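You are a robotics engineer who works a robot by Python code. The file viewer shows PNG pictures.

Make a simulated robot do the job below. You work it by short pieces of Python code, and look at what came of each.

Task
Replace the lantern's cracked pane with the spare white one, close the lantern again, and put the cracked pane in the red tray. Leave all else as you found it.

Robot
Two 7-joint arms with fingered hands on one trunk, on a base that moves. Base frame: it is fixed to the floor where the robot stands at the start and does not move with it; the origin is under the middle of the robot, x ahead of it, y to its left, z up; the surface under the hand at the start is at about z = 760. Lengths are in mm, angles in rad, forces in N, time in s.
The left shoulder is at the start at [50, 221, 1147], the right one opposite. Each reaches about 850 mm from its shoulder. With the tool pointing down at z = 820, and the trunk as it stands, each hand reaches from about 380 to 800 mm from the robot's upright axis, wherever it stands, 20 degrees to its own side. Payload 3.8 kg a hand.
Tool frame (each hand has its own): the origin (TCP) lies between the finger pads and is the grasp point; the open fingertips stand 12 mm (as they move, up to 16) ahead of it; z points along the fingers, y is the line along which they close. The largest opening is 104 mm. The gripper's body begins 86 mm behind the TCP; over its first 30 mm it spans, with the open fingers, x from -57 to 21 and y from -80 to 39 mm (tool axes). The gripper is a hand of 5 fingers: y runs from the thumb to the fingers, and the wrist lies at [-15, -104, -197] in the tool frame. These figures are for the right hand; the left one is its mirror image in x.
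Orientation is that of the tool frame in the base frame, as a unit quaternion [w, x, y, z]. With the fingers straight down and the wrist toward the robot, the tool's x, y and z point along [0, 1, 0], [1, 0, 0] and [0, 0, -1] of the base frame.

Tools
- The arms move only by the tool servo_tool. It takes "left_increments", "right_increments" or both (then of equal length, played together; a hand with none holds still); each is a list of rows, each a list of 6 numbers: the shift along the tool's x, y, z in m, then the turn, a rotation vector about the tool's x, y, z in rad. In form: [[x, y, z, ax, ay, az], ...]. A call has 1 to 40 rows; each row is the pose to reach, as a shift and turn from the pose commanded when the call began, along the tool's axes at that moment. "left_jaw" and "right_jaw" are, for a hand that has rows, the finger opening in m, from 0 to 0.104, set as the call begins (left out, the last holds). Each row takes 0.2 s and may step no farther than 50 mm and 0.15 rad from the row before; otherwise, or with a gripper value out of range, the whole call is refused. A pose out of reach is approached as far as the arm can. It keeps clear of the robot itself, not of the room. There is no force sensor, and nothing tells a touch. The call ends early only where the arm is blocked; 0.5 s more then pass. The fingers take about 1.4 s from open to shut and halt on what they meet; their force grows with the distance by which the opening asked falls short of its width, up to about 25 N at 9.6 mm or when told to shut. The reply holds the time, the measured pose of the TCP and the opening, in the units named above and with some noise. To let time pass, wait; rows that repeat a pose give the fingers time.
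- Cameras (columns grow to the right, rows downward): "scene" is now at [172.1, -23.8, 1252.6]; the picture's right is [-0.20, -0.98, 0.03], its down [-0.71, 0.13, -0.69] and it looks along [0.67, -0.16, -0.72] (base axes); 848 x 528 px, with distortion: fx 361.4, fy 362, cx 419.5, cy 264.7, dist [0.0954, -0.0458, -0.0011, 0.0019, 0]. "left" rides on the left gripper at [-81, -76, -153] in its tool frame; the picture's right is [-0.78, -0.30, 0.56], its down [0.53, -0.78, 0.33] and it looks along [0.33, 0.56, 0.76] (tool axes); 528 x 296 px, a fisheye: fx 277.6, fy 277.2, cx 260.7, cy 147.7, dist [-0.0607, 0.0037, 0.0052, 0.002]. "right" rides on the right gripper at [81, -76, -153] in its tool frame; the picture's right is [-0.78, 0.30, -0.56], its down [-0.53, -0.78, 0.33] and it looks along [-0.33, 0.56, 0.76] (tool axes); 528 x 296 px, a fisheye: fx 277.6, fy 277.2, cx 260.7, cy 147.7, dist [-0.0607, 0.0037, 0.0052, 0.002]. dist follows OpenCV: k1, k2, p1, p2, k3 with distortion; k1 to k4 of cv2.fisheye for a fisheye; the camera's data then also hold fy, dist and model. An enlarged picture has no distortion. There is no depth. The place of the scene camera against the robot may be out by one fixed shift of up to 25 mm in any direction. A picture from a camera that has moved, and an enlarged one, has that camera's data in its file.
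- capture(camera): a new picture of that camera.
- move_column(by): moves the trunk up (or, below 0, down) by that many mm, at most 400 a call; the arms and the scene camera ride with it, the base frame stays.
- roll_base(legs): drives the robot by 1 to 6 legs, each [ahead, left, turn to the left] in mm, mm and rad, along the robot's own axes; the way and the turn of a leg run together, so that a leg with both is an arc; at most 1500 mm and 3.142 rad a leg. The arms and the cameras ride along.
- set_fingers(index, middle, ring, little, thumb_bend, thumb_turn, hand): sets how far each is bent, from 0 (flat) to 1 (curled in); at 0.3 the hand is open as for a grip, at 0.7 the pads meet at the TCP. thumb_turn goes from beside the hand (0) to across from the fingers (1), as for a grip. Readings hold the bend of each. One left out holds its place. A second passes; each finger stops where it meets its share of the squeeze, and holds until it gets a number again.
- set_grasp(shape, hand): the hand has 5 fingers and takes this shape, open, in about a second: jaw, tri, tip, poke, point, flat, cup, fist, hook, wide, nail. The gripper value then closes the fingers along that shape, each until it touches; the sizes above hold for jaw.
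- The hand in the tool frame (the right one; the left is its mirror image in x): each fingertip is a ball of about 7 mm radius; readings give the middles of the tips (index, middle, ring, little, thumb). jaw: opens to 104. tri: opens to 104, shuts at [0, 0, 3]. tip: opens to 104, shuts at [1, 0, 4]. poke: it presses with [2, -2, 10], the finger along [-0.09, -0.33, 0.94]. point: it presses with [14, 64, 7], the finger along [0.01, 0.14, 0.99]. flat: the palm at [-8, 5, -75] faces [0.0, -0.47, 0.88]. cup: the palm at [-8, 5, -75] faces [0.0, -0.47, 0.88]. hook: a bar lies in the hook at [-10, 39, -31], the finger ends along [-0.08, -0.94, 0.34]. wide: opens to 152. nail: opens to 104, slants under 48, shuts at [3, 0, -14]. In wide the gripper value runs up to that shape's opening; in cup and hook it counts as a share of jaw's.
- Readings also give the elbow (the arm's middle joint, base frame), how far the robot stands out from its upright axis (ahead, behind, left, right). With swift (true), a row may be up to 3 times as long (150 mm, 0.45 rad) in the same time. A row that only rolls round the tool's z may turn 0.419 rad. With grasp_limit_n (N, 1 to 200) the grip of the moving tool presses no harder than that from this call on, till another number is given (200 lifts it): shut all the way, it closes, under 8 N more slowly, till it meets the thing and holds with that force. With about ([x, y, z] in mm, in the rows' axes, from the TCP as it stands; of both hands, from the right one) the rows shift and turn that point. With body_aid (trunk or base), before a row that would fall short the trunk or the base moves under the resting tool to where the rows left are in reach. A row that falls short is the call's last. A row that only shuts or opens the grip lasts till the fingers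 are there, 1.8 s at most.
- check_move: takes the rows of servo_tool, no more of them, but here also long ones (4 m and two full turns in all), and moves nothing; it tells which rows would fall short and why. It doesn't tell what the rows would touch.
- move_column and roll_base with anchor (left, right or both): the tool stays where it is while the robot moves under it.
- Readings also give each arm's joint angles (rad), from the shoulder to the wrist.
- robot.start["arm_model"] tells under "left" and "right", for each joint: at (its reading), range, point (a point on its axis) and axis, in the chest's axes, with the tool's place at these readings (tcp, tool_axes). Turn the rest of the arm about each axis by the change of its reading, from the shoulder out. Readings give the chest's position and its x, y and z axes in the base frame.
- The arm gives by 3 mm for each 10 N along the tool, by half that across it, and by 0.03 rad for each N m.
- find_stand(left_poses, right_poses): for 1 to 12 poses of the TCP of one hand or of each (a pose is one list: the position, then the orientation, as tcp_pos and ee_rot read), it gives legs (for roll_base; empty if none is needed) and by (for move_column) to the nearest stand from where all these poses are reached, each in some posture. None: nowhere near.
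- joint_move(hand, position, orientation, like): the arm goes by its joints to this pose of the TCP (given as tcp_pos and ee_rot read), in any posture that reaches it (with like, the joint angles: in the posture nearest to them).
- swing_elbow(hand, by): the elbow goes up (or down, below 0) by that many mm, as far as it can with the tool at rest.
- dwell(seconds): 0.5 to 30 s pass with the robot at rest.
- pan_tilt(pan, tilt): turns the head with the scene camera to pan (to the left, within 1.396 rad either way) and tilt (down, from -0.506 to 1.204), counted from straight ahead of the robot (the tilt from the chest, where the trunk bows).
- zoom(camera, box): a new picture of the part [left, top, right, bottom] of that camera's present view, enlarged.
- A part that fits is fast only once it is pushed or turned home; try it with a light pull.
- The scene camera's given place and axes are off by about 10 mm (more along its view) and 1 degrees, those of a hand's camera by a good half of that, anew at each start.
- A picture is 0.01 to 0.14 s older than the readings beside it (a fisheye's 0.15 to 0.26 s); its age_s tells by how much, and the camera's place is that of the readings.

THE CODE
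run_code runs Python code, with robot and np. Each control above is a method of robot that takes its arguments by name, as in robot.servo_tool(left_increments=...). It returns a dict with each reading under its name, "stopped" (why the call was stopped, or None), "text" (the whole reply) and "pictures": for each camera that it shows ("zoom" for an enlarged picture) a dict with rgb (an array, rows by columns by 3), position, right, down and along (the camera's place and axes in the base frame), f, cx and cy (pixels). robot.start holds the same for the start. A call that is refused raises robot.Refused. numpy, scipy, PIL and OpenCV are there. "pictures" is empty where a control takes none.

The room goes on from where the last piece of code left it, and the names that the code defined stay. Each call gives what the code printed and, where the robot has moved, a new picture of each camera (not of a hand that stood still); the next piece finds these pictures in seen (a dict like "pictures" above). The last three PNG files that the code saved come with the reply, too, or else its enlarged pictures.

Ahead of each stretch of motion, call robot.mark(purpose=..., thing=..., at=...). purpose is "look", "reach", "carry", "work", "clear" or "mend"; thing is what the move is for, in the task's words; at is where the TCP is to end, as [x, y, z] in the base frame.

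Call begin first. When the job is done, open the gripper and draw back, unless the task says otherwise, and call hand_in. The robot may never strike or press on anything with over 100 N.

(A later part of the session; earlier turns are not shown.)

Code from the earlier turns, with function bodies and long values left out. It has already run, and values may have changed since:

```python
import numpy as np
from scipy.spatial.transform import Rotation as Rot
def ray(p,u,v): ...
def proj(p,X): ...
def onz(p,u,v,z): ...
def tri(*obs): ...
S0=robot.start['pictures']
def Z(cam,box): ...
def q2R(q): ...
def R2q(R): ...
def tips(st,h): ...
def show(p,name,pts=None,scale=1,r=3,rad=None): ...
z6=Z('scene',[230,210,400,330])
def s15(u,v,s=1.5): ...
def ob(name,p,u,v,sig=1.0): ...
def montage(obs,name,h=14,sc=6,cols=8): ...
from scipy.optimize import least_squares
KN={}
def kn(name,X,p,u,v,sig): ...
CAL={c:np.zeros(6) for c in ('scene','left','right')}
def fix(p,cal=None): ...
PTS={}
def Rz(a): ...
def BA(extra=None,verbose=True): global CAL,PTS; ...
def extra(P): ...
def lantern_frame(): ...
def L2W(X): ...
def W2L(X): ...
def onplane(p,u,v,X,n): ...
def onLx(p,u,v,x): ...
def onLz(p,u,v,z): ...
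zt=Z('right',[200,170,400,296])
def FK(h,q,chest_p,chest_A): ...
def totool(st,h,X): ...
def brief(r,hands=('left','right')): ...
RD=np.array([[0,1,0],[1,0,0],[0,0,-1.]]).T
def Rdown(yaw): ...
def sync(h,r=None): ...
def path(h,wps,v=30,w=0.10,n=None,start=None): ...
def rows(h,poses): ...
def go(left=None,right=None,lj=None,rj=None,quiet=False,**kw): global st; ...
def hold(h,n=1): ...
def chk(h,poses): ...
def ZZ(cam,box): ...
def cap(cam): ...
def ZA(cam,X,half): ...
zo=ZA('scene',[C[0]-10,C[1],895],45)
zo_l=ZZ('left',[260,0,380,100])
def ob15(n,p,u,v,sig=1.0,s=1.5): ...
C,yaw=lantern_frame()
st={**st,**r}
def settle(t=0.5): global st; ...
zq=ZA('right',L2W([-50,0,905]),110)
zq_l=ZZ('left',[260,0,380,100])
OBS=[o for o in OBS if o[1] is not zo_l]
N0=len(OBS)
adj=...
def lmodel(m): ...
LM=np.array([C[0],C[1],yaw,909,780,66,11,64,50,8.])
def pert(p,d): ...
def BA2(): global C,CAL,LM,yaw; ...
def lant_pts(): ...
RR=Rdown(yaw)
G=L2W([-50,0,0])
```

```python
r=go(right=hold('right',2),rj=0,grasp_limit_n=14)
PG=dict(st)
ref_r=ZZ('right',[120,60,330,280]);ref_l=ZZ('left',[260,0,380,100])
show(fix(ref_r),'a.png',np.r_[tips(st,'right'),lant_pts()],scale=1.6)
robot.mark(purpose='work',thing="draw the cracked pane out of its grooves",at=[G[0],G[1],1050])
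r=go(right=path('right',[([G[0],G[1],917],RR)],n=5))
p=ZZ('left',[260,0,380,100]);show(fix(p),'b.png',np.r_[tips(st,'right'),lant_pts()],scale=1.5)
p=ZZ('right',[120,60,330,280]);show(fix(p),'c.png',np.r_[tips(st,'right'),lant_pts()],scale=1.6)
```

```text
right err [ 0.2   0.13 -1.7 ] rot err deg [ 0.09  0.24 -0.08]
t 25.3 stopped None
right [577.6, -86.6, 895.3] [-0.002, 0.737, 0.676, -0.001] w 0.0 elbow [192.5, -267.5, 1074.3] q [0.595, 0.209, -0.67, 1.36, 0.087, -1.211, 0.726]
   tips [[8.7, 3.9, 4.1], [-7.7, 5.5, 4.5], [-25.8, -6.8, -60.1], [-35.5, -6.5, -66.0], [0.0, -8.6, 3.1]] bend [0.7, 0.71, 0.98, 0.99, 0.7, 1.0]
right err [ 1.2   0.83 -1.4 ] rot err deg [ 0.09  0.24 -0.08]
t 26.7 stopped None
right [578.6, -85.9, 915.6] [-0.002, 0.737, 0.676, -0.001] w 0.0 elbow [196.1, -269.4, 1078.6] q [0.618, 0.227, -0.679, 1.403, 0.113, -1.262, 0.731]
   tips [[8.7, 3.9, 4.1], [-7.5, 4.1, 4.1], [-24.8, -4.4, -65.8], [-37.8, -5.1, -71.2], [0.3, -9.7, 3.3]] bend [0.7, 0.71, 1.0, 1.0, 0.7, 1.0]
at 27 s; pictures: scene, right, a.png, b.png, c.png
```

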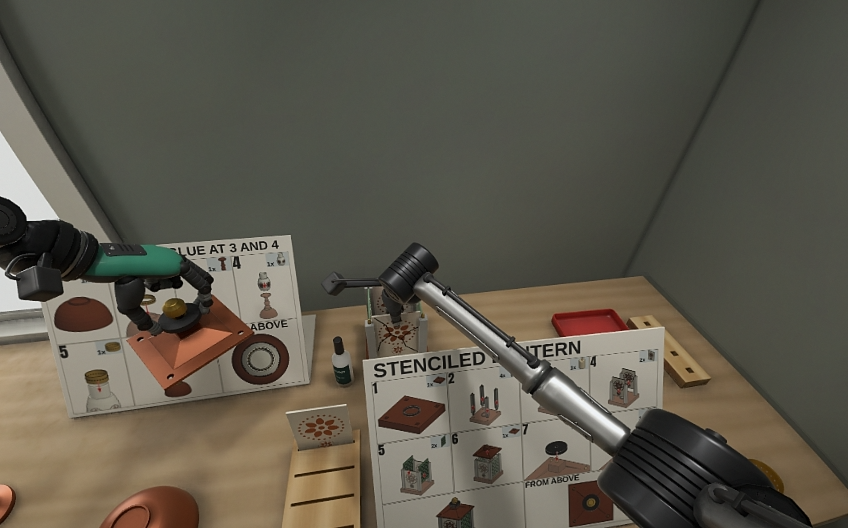

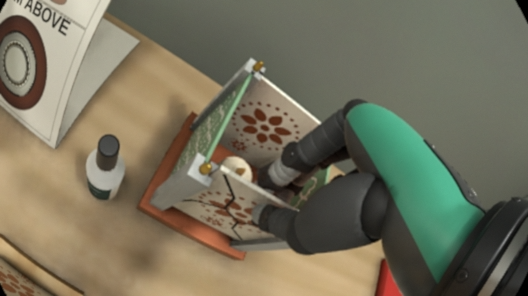

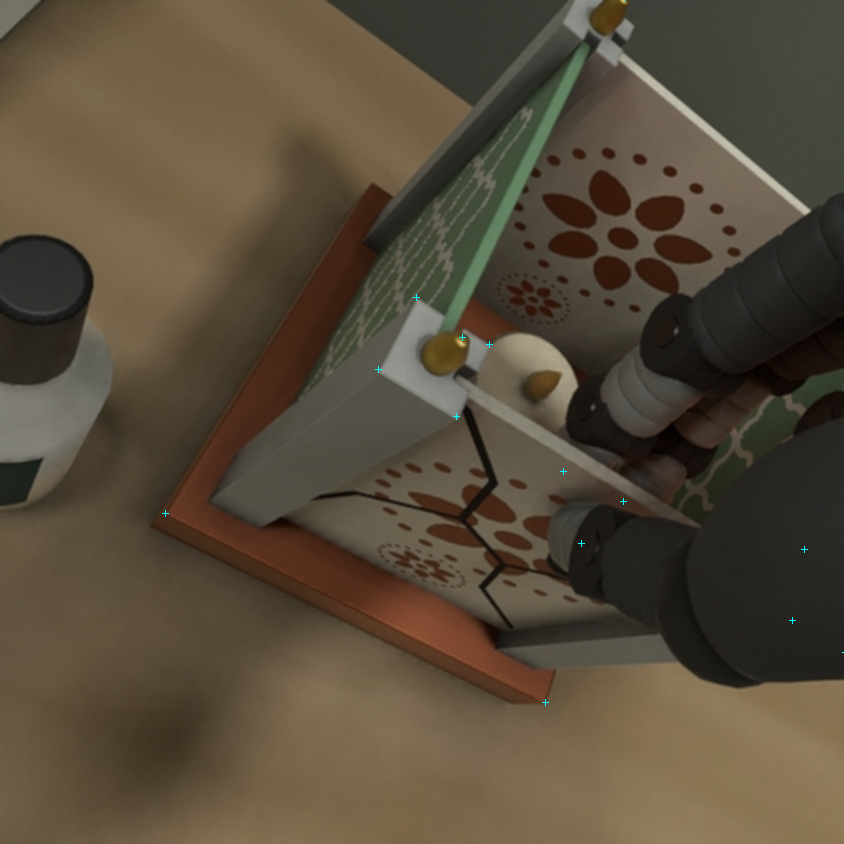

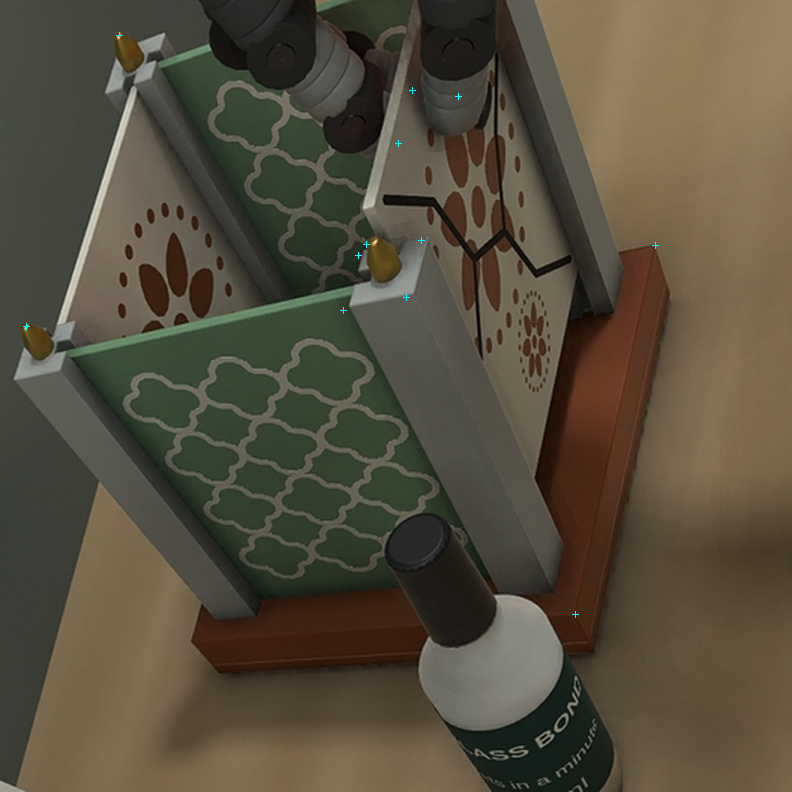

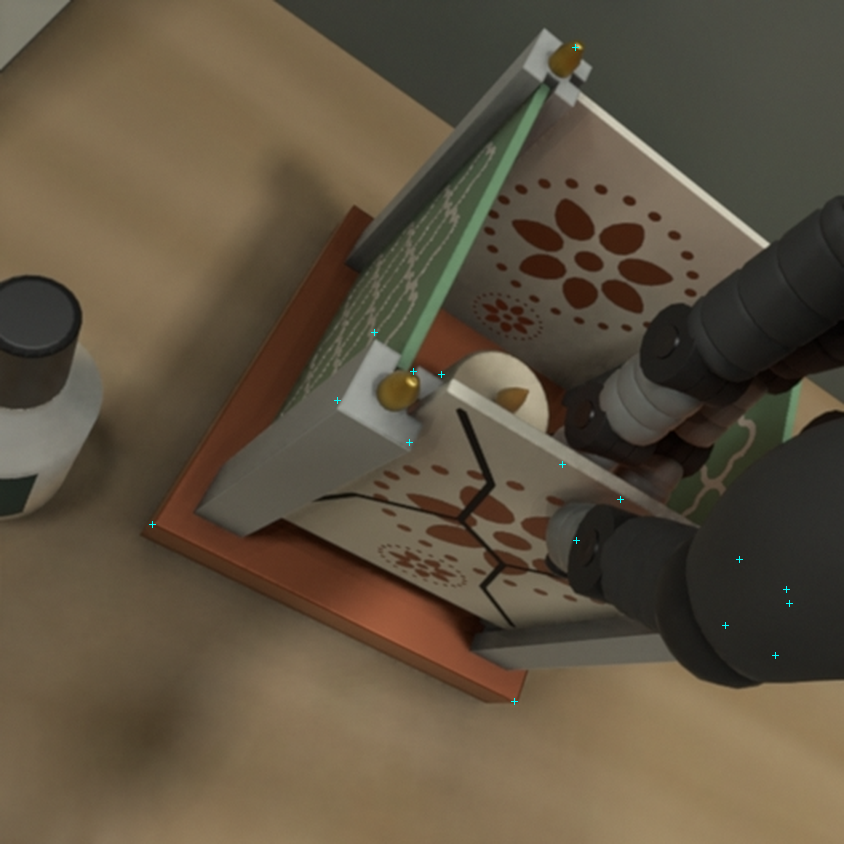

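```python
p=ZA('scene',L2W([-50,0,905]),32);show(fix(p),'a.png',lant_pts(),scale=1.5)
p=ZZ('left',[290,0,380,40]);show(fix(p),'b.png',lant_pts(),scale=1.5)
print(FK('right',st['right_joint angles'],st['chest position'],st['chest axes'])[0])
```

```text
[577.74 -87.01 916.31]
at 27 s; pictures: a.png, b.png
```

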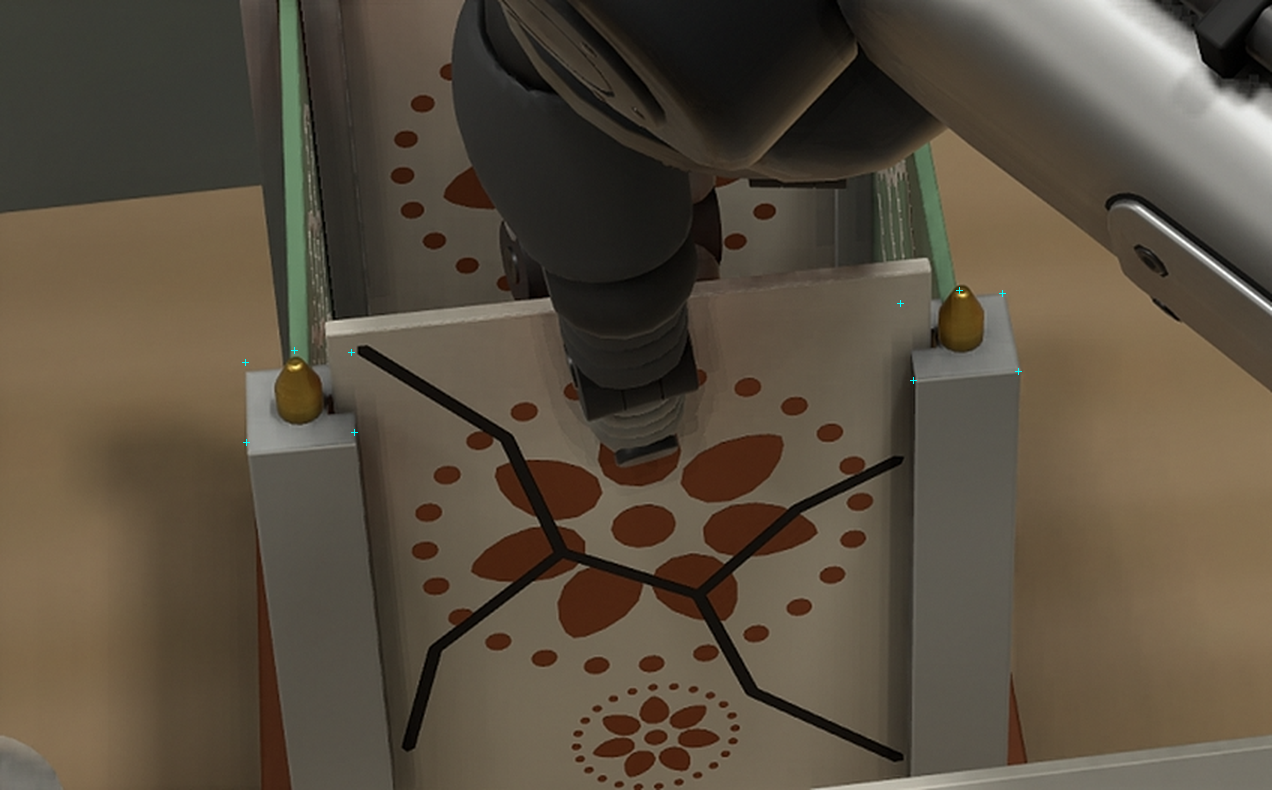

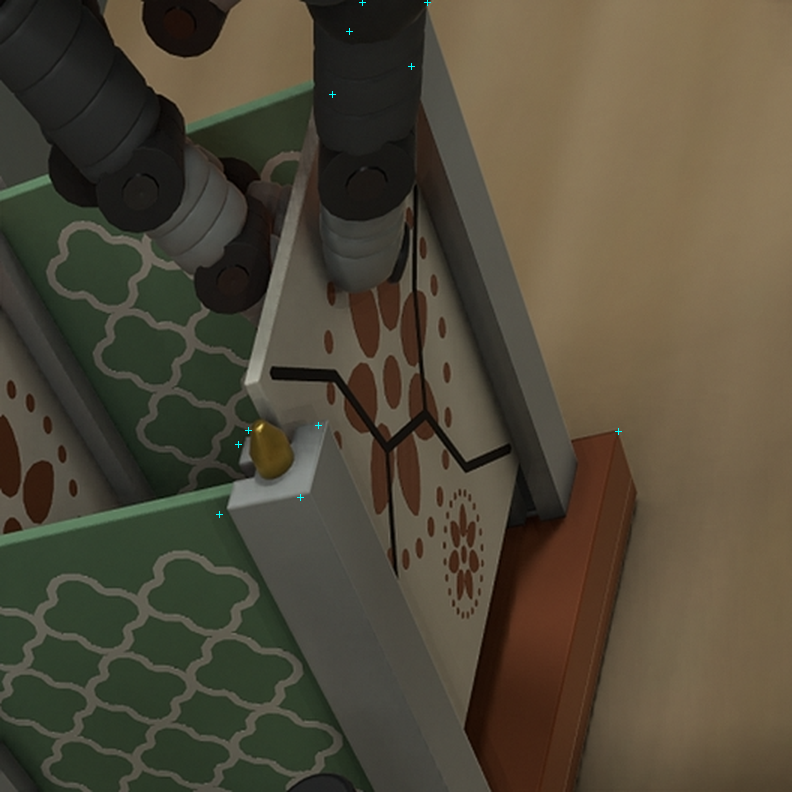

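```python
R1=Rdown(yaw-np.radians(1.0));G1=L2W([-49.2,0,0])
pr=path('right',[([G1[0],G1[1],922],R1)],n=1);pr+=path('right',[([G1[0],G1[1],975],R1)],v=10,start=pr[-1])
r=go(right=pr)
p=ZA('scene',L2W([-50,0,905]),40);show(fix(p),'a.png',lant_pts())
p=ZZ('left',[260,0,380,100]);show(fix(p),'b.png',lant_pts(),scale=1.5)
```

```text
right err [ 1.01 -1.   -1.2 ] rot err deg [0.01 0.16 0.03]
t 29.0 stopped None
right [579.2, -87.8, 973.8] [-0.001, 0.742, 0.67, -0.001] w 0.0 elbow [208.3, -271.0, 1091.0] q [0.672, 0.229, -0.642, 1.499, 0.143, -1.41, 0.705]
   tips [[8.7, 3.9, 4.1], [-7.5, 4.1, 4.1], [-24.8, -4.4, -65.8], [-37.8, -5.1, -71.2], [-0.6, -7.8, 2.7]] bend [0.7, 0.71, 1.0, 1.0, 0.7, 1.0]
at 29 s; pictures: scene, right, a.png, b.png
```

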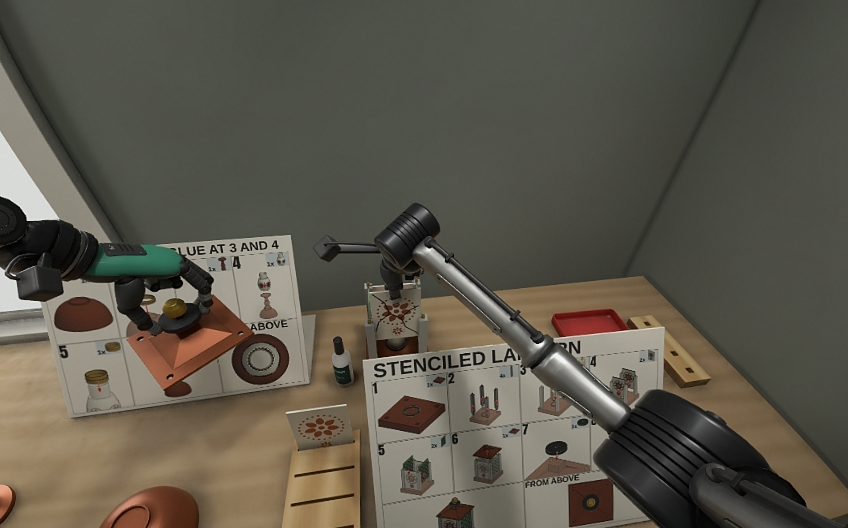

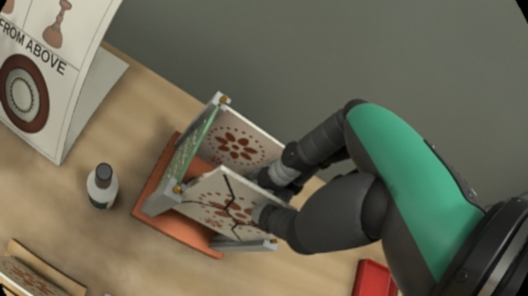

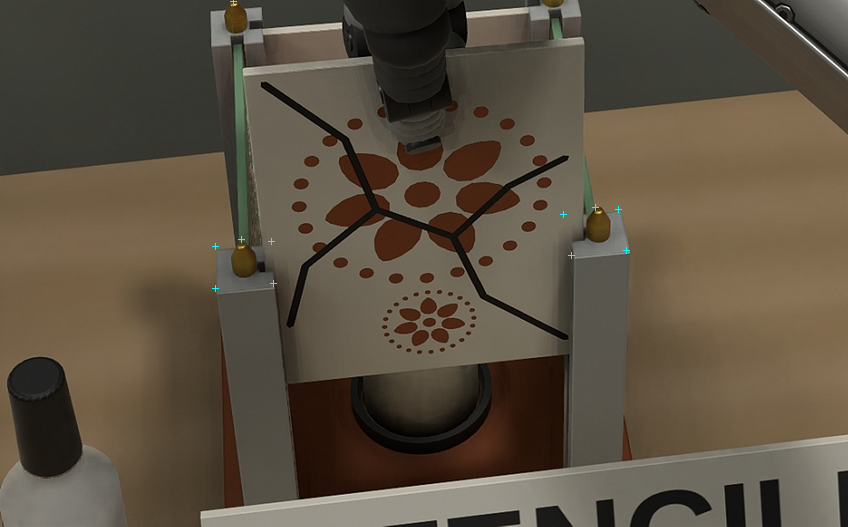

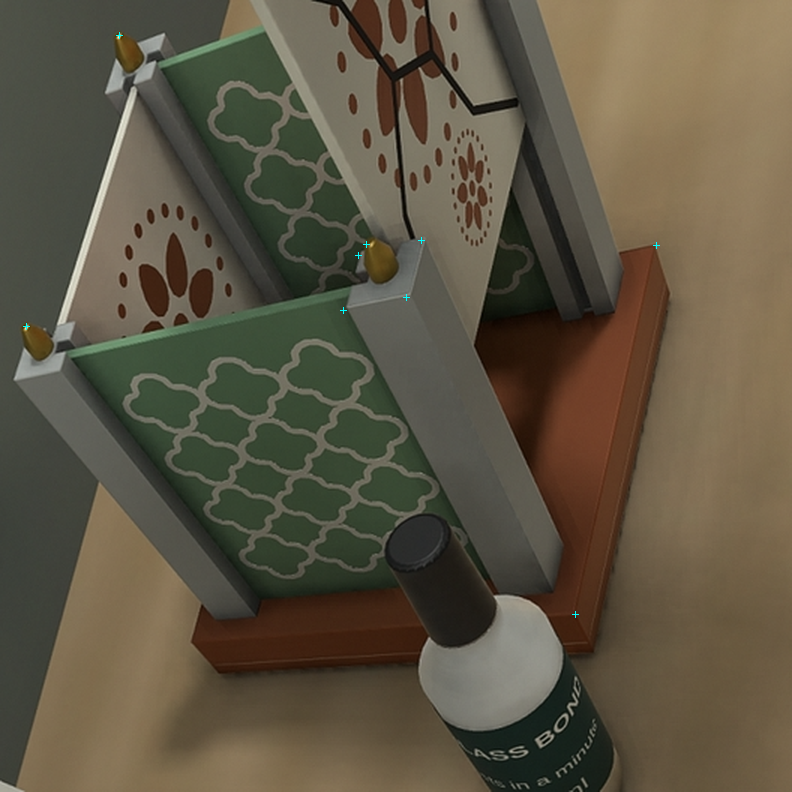

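```python
G2=L2W([-48.8,0.6,0])
r=go(right=path('right',[([G2[0],G2[1],1052],R1)],v=12)+hold('right',0))
r=settle()
PH=dict(st)
zp_s=ZA('scene',L2W([-50,0,975]),52);show(fix(zp_s),'a.png',lant_pts(),scale=1.5)
zp_r=ZZ('right',[150,140,310,290]);show(fix(zp_r),'b.png',lant_pts(),scale=1.6)
ztr=ZA('scene',[520,-520,800],55);show(fix(ztr),'c.png',scale=1.5)
```

```text
right err [ 1.26  0.34 -1.7 ] rot err deg [0.01 0.16 0.03]
t 30.9 stopped None
right [579.9, -85.9, 1050.3] [-0.001, 0.742, 0.67, -0.001] w 0.0 elbow [233.5, -264.8, 1111.4] q [0.777, 0.208, -0.597, 1.571, 0.187, -1.585, 0.665]
   tips [[8.7, 3.9, 4.1], [-7.5, 4.1, 4.1], [-24.8, -4.4, -65.8], [-37.8, -5.1, -71.2], [-0.6, -7.8, 2.7]] bend [0.7, 0.71, 1.0, 1.0, 0.7, 1.0]
at 31 s; pictures: scene, right, a.png, b.png, c.png
```

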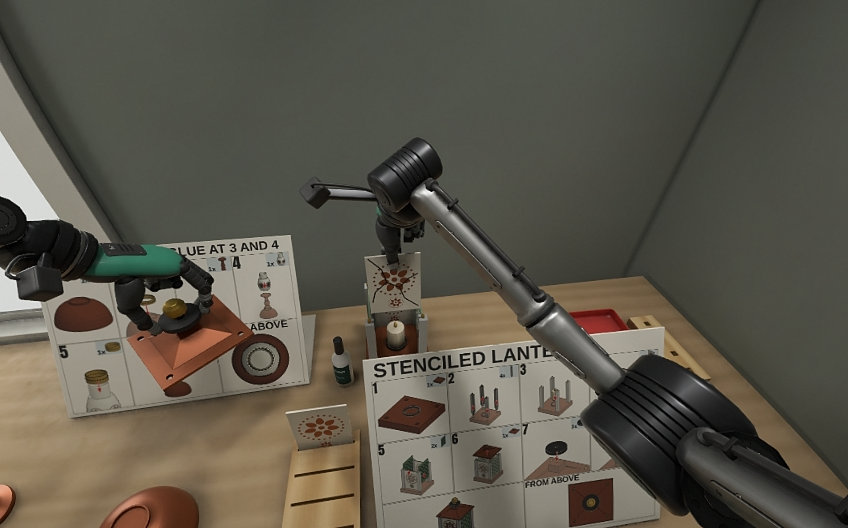

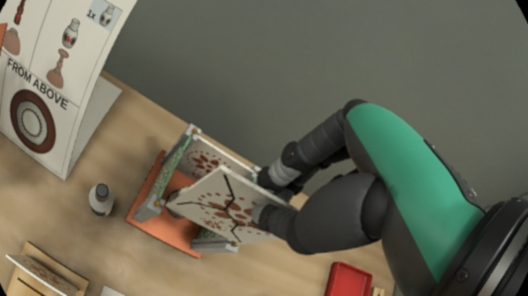

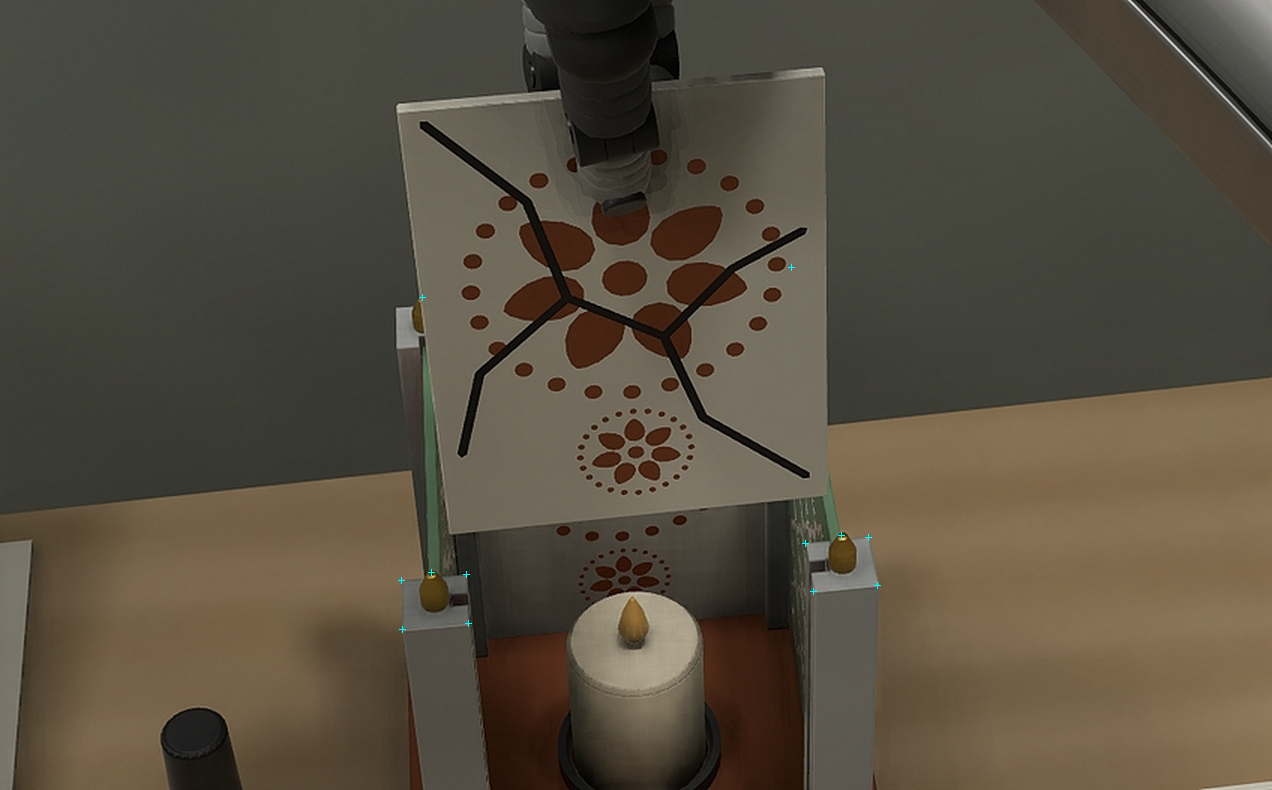

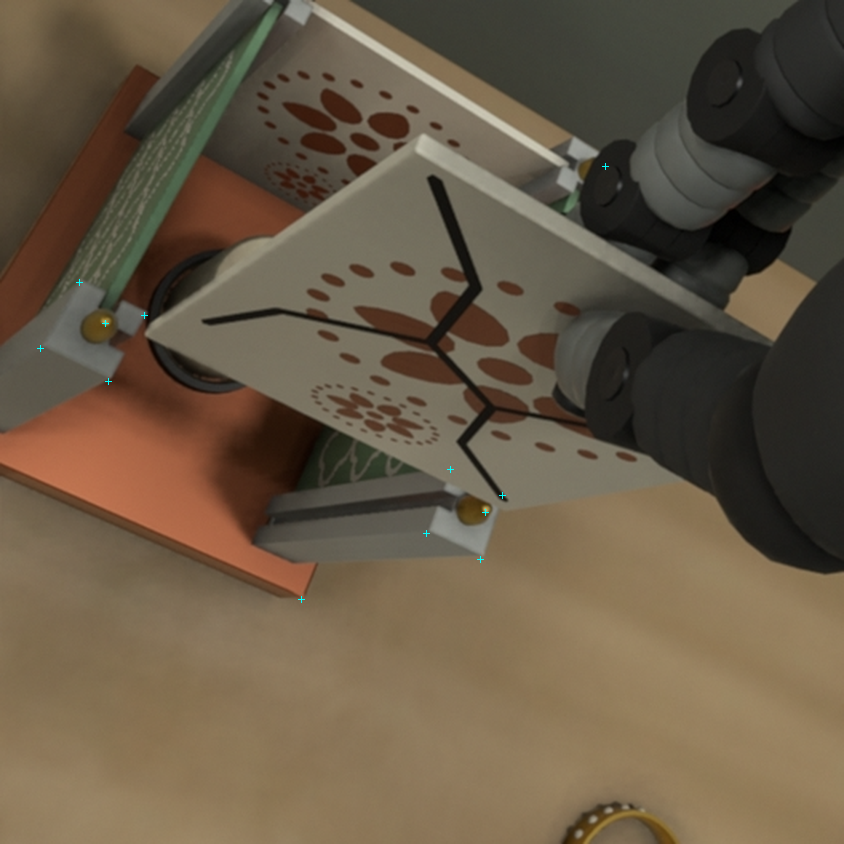

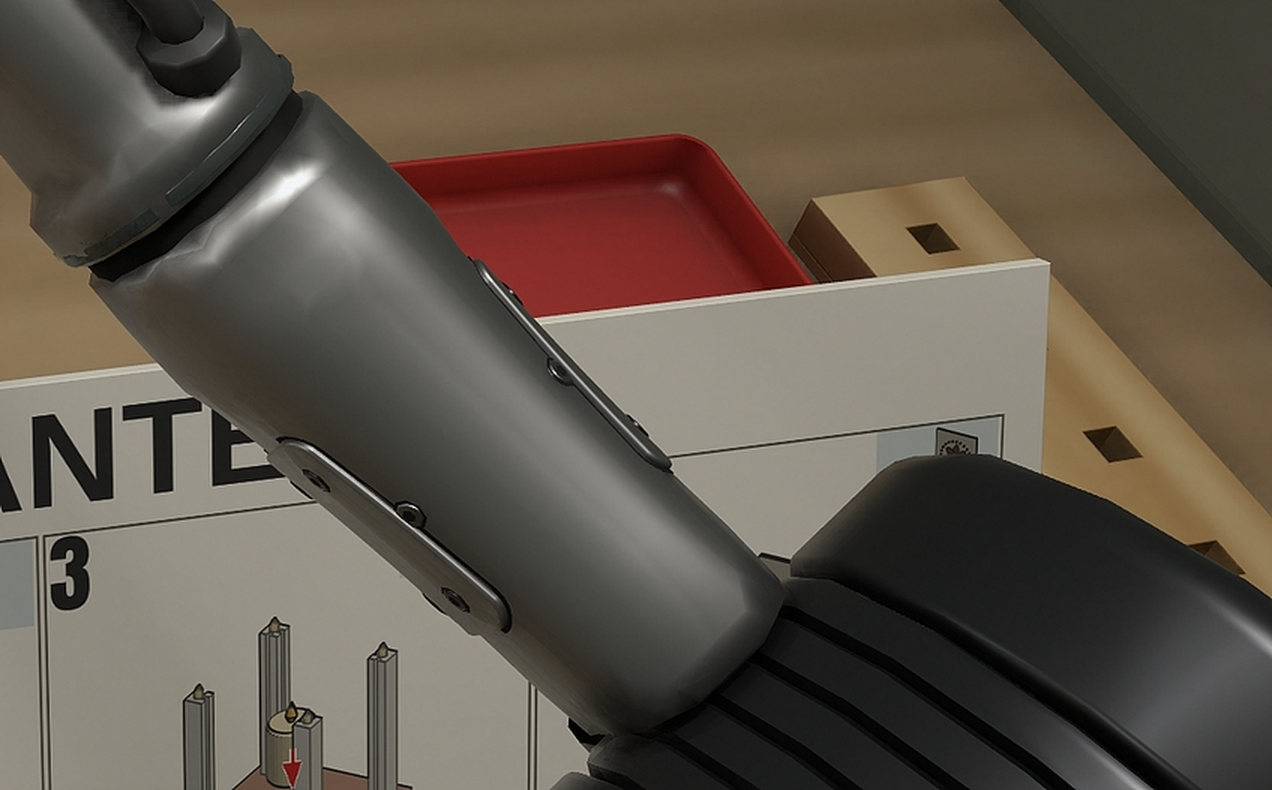

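```python
for n,a,b in (('TL',(398,113),(414,149)),('BL',(450,533),(149,338)),('BR',(827,496),(501,511))):
    X,e=tri((fix(zp_s),*s15(*a)),(fix(zp_r),*s15(*b,1.6)));print(n,W2L(X),totool(st,'right',X),e)
print('card TR',tri((fix(ztr),*s15(1050,264)),(fix(S0['scene']),769,211)))
print('card TL',tri((fix(z6),546,149),(fix(zo),-1e3,0))[0]*0, onz(fix(S0['scene']),344,243,1022))
zt2=ZZ('right',[300,220,420,296]);show(zt2,'a.png',scale=1.5)
sc=fix(cap('scene'))
print('ring2',onz(sc,757,480,775))
print('tray far right',[onz(fix(ztr),*s15(u,v),783) for u,v in ((390,162),(670,134),(712,150),(815,284))])
print('rack2',[onz(fix(ztr),*s15(u,v),790) for u,v in ((810,198),(964,177),(875,276))])
```

```text
TL [ -48.18   45.74 1061.24] [ 44.77  -1.5  -11.04] [0.2, 0.2]
BL [-52.98  43.83 938.44] [ 42.79  -5.92 111.77] [0.6, 0.6]
BR [-52.1  -45.62 938.2 ] [-46.63  -3.52 112.02] [0.2, 0.2]
card TR (array([ 387.59, -437.97, 1024.84]), [0.2, 0.2])
card TL [ 0. -0.  0.] [ 419.54  -18.59 1022.  ]
ring2 [ 250.12 -611.2   775.  ]
tray far right [array([ 634.17, -505.68,  783.  ]), array([ 626.47, -604.8 ,  783.  ]), array([ 617.  , -614.17,  783.  ]), array([ 558.42, -610.6 ,  783.  ])]
rack2 [array([ 586. , -625.9,  790. ]), array([ 583.77, -681.42,  790.  ]), array([ 552.6 , -624.85,  790.  ])]
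at 31 s; pictures: a.png
```

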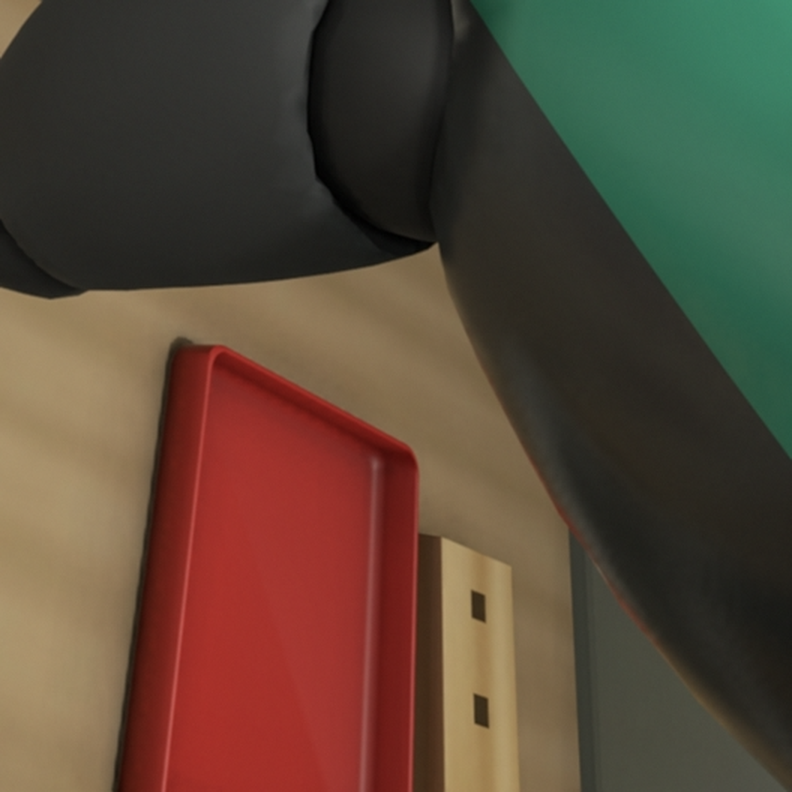

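```python
print(tri((fix(zt2),*s15(418,452)),(fix(ztr),*s15(698,132))))
print(tri((fix(zt2),*s15(216,342)),(fix(zt),*s15(366,263,1.6))))
print(tri((fix(zt2),*s15(441,537)),(fix(ztr),*s15(810,198)),(fix(zt),*s15(578,494,1.6))))
f=fix(zt)
for z in (782,786): print([onz(f,*s15(u,v,1.6),z) for u,v in ((366,263),(224,683),(494,821),(549,503))])
def Rtilt(psi,phi): return Rz(psi)@Rot.from_rotvec([0,-phi,0]).as_matrix()@RD
rad=np.radians
print(Rtilt(0,rad(50)))
for psi,phi,P in ((6,50,[520,-545,836]),(6,50,[497,-547,797]),(6,40,[497,-547,797]),(6,45,[490,-547,790])):
    print(psi,phi,P,chk('right',[(np.array([560,-400,1052.]),Rtilt(0,rad(10))),(np.array([540,-570,980.]),Rtilt(rad(psi),rad(phi))),(np.array(P,float),Rtilt(rad(psi),rad(phi)))]))
```

```text
(array([ 625.34, -614.57,  783.47]), [0.3, 0.3])
(array([ 636.69, -469.81,  783.17]), [0.4, 0.4])
(array([ 592.03, -634.41,  781.12]), [1.0, 0.5, 1.5])
[array([ 636.97, -470.31,  782.  ]), array([ 455.61, -454.68,  782.  ]), array([ 446.84, -601.45,  782.  ]), array([ 578.17, -612.62,  782.  ])]
[array([ 634.7 , -467.41,  786.  ]), array([ 455.45, -451.97,  786.  ]), array([ 446.78, -597.02,  786.  ]), array([ 576.58, -608.07,  786.  ])]
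[[ 0.    0.64  0.77]
 [ 1.    0.    0.  ]
 [ 0.    0.77 -0.64]]
6 50 [520, -545, 836] right hand would fall short: row 3 (row 3: the arm is stretched; short by 4.0 mm and 0.0 rad; the last pose is in reach with the trunk moved by -100.0 mm; with body_aid the robot looks for a place from which the rows are in reach)
right fingertips at the last pose, as now bent (base frame): [[524.0, -536.0, 836.0], [526.0, -553.0, 836.0], [469.0, -576.0, 874.0], [466.0, -588.0, 877.0], [517.0, -546.0, 827.0]]
6 50 [497, -547, 797] right hand would fall short: row 3 (row 3: the arm is stretched; short by 39.0 mm and 0.0 rad; the last pose is in reach with the trunk moved by -100.0 mm; with body_aid the robot looks for a place from which the rows are in reach)
right fingertips at the last pose, as now bent (base frame): [[501.0, -538.0, 797.0], [503.0, -555.0, 797.0], [446.0, -578.0, 835.0], [443.0, -590.0, 838.0], [494.0, -548.0, 788.0]]
6 40 [497, -547, 797] every row is in reach
right fingertips at the last pose, as now bent (base frame): [[501.0, -538.0, 796.0], [503.0, -555.0, 796.0], [453.0, -577.0, 844.0], [451.0, -589.0, 848.0], [492.0, -548.0, 789.0]]
6 45 [490, -547, 790] right hand would fall short: row 3 (row 3: the arm is stretched; short by 20.0 mm and 0.0 rad; the last pose is in reach with the trunk moved by -100.0 mm; with body_aid the robot looks for a place from which the rows are in reach)
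right fingertips at the last pose, as now bent (base frame): [[494.0, -538.0, 789.0], [496.0, -555.0, 789.0], [442.0, -577.0, 833.0], [440.0, -590.0, 836.0], [486.0, -548.0, 782.0]]
at 31 s; pictures: scene
```

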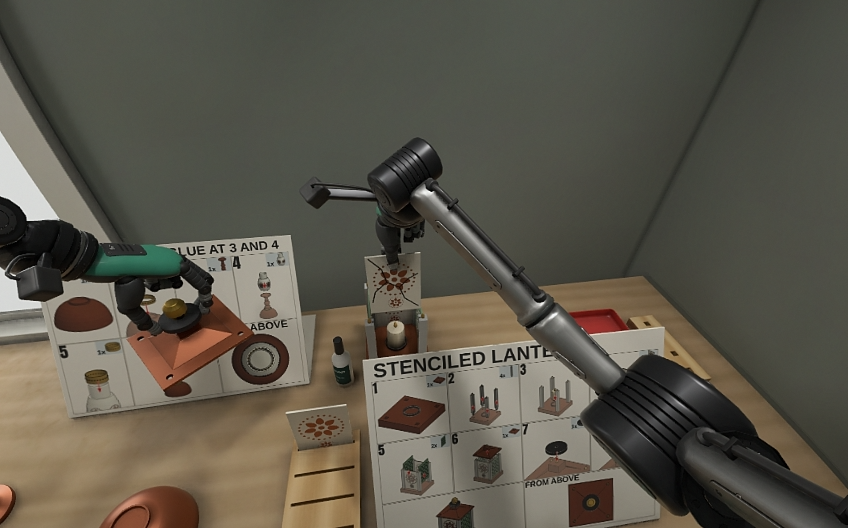

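```python
Rt=q2R(st['right_ee_rot']);Pt=np.array(st['right_tcp_pos'])
cpos=Pt+Rt@[81,-76,-153]
p=ZA('scene',cpos+[0,-20,0],45)
cr=fix(cap('right'))
box=np.array([cr['position']+a*16*cr['right']+b*16*cr['down']+c*cr['along'] for a in(-1,1) for b in (-1,1) for c in (-2,-28)])
show(fix(p),'a.png',np.r_[[cr['position']],box])
print(totool(st,'right',box))
```

```text
[[ 106.42  -66.87 -147.22]
 [ 114.93  -81.32 -167.09]
 [  89.14  -91.62 -136.62]
 [  97.65 -106.07 -156.49]
 [  81.61  -57.13 -164.93]
 [  90.11  -71.58 -184.8 ]
 [  64.33  -81.88 -154.32]
 [  72.83  -96.33 -174.19]]
at 31 s; pictures: a.png
```

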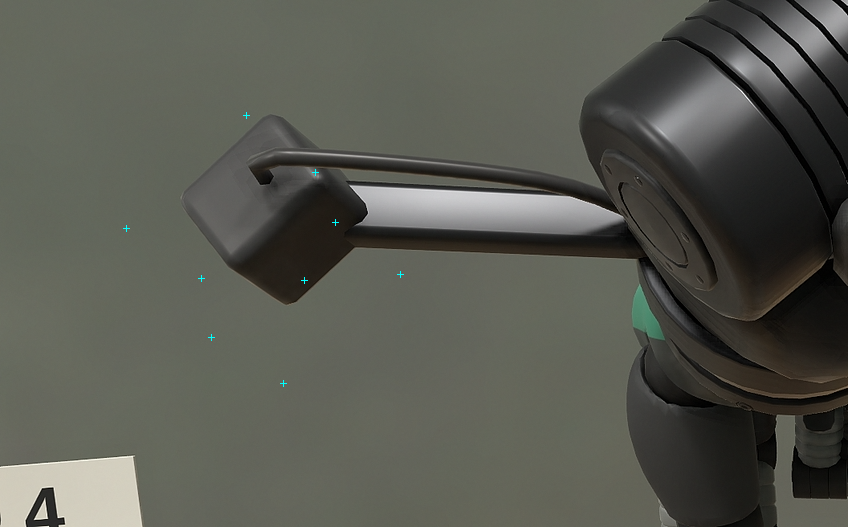

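```python
from scipy.spatial import cKDTree
cA=np.array([267,-8,760.]);cB=np.array([237,-431,760.]);cC=np.array([388,-439,1025.]);cD=np.array([419,-17,1025.])
u,v=np.meshgrid(np.linspace(0,1,150),np.linspace(0,1,100));u=u.reshape(-1,1);v=v.reshape(-1,1)
card=(cA*(1-u)+cB*u)*(1-v)+(cD*(1-u)+cC*u)*v
cE=np.array([458,-22,762.]);cF=np.array([429,-441,762.])
u2=0.08+u*.84
back=(cE*(1-u2)+cF*u2)*(1-v)+(cD*(1-u2)+cC*u2)*v
KD=cKDTree(np.r_[card,back])
HS={'cam':((87,-84,-168),20),'br':((50,-75,-165),10),'wrist':((-15,-104,-197),45),'w2':((-15,-85,-165),42),'base':((-15,-55,-130),40),'palm':((-17,-10,-100),40),'kn':((-40,25,-70),18),'lit':((-42,5,-45),16),'th':((0,-30,-55),16),'tip':((0,0,0),12)}
def clear(poses,h='right',pane=False):
    best={}
    for i,(p,R) in enumerate(poses):
        S=dict(HS)
        if pane: S.update({f'p{a}{b}':((a,-3,b),3) for a in (-45,45) for b in (-11,112)})
        for k,(c,rr) in S.items():
            c=np.array(c,float)*([1,1,1] if h=='right' else [-1,1,1])
            d=KD.query(p+R@c)[0]-rr
            if k not in best or d<best[k][0]: best[k]=(round(d),i)
    return sorted(best.items(),key=lambda x:x[1])[:5]
psi=rad(7);Rl=Rtilt(psi,rad(45));hd=np.array([np.cos(psi),np.sin(psi),0])
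cen=np.array([548,-537,0]);foot=cen+61.5*hd;foot[2]=764.5
Pland=foot-Rl@[-2,-4.5,112];print(Pland)
Pend=foot-109*hd*np.cos(rad(11));Pend[2]=788;Pend+=Rl@[2,0,0];print(Pend)
Cc=np.array([528,-560,985.])
p1=path('right',[([572,-230,1052],Rtilt(rad(-4),rad(2))),([556,-430,1046],Rtilt(rad(2),rad(18))),([535,-545,1015],Rtilt(rad(6),rad(38))),(Cc,Rl)],v=34,w=.09)
print(len(p1),clear(p1,pane=True),chk('right',p1))
p2=path('right',[(Cc-[0,0,90],Rl),(Pland,Rl),(Pend,Rtilt(psi,rad(42)))],v=8,start=p1[-1]);print(clear(p2,pane=True))
```

```text
[ 533.35 -536.78  846.88]
[ 502.6  -540.56  788.  ]
17 [('cam', (56, 15)), ('br', (91, 15)), ('base', (98, 12)), ('w2', (103, 12)), ('th', (115, 11))] every row is in reach
right fingertips at the last pose, as now bent (base frame): [[532.0, -551.0, 984.0], [534.0, -568.0, 984.0], [481.0, -591.0, 1028.0], [479.0, -604.0, 1031.0], [524.0, -561.0, 977.0]]
[('cam', (22, 17)), ('br', (68, 17)), ('wrist', (97, 18)), ('w2', (100, 18)), ('p45-11', (105, 27))]
at 31 s; pictures: scene
```

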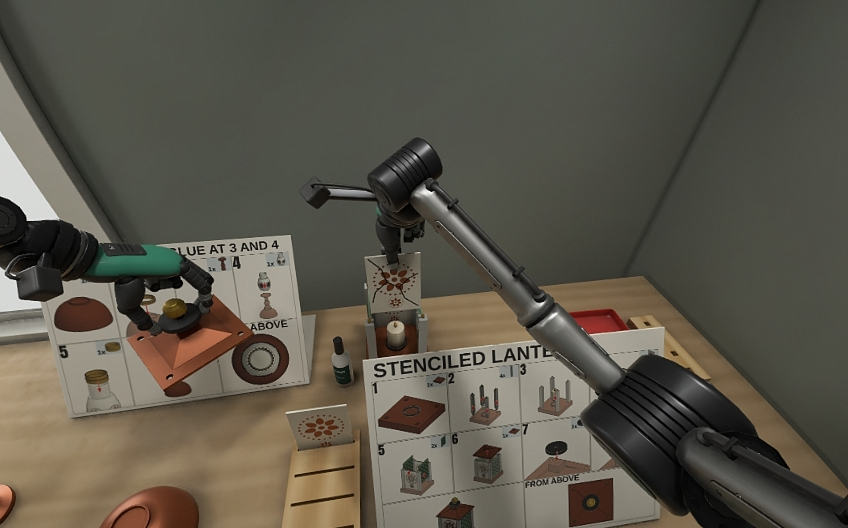

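```python
robot.mark(purpose='carry',thing="cracked pane to the red tray",at=list(Pland))
r=go(right=p1)
r=robot.move_column(by=-90,anchor='left');st={**st,**r};brief(r);print(r['chest position'])
p=ZZ('right',[100,100,330,296]);show(fix(p),'a.png',[[636.7,-469.8,783],[625.3,-614.6,783],[446.8,-600.4,783],[455.6,-454,783],foot],scale=1.5)
```

```text
right err [-0.1  0.  -0.7] rot err deg [ 0.08  0.12 -0.21]
t 35.2 stopped None
right [527.9, -560.0, 984.3] [0.253, 0.614, 0.691, 0.286] w 0.0 elbow [63.4, -395.4, 1074.3] q [0.103, 0.593, 0.515, 1.183, 1.815, -0.764, -1.403]
   tips [[9.1, 3.3, 3.9], [-9.1, 0.9, 2.5], [-25.1, -4.1, -65.2], [-37.8, -5.1, -71.2], [1.2, -2.9, 2.6]] bend [0.7, 0.72, 1.0, 1.0, 0.72, 1.0]
t 37.3 stopped None
left [556.4, 231.2, 1016.3] [0.0, 0.953, 0.302, 0.001] w 40.7 elbow [207.5, 451.1, 1161.8] q [1.3, 0.984, -1.091, 1.529, 1.674, -1.175, -0.511]
   tips [[-7.3, 27.6, 3.3], [8.4, 25.1, 3.2], [24.9, -3.6, -64.6], [37.4, -6.2, -71.1], [0.3, -31.0, 3.2]] bend [0.54, 0.56, 1.0, 1.0, 0.55, 1.0]
right [528.4, -560.9, 894.4] [0.254, 0.613, 0.691, 0.287] w 0.0 elbow [88.9, -365.3, 961.9] q [0.206, 0.45, 0.714, 1.248, 1.585, -0.918, -1.368]
   tips [[9.1, 3.3, 3.9], [-9.1, 0.9, 2.5], [-25.1, -4.1, -65.2], [-37.8, -5.1, -71.2], [1.2, -2.9, 2.6]] bend [0.7, 0.72, 1.0, 1.0, 0.72, 1.0]
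[-7.2, 1.3, 1215.1]
at 37 s; pictures: scene, right, a.png
```

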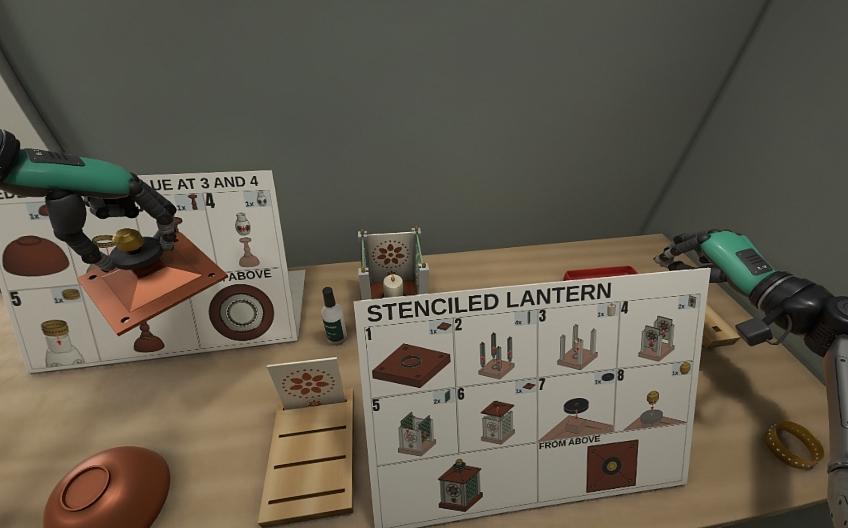

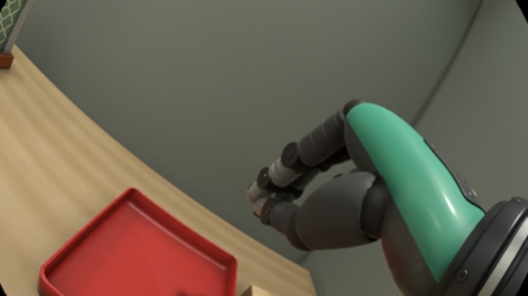

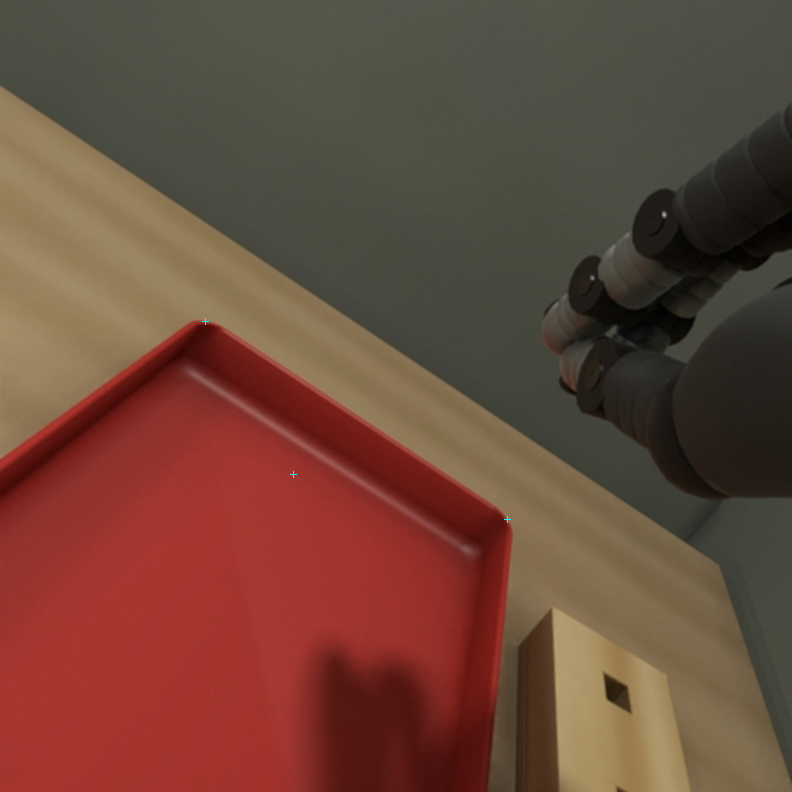

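```python
pl_=cap('left');show(pl_,'a.png',scale=2)
zh3=ZZ('left',[200,100,400,296]);show(zh3,'b.png',scale=1.5)
p=ZZ('right',[0,150,200,296]);show(p,'c.png',scale=1.5)
```

```text
at 37 s; pictures: a.png, b.png, c.png
```

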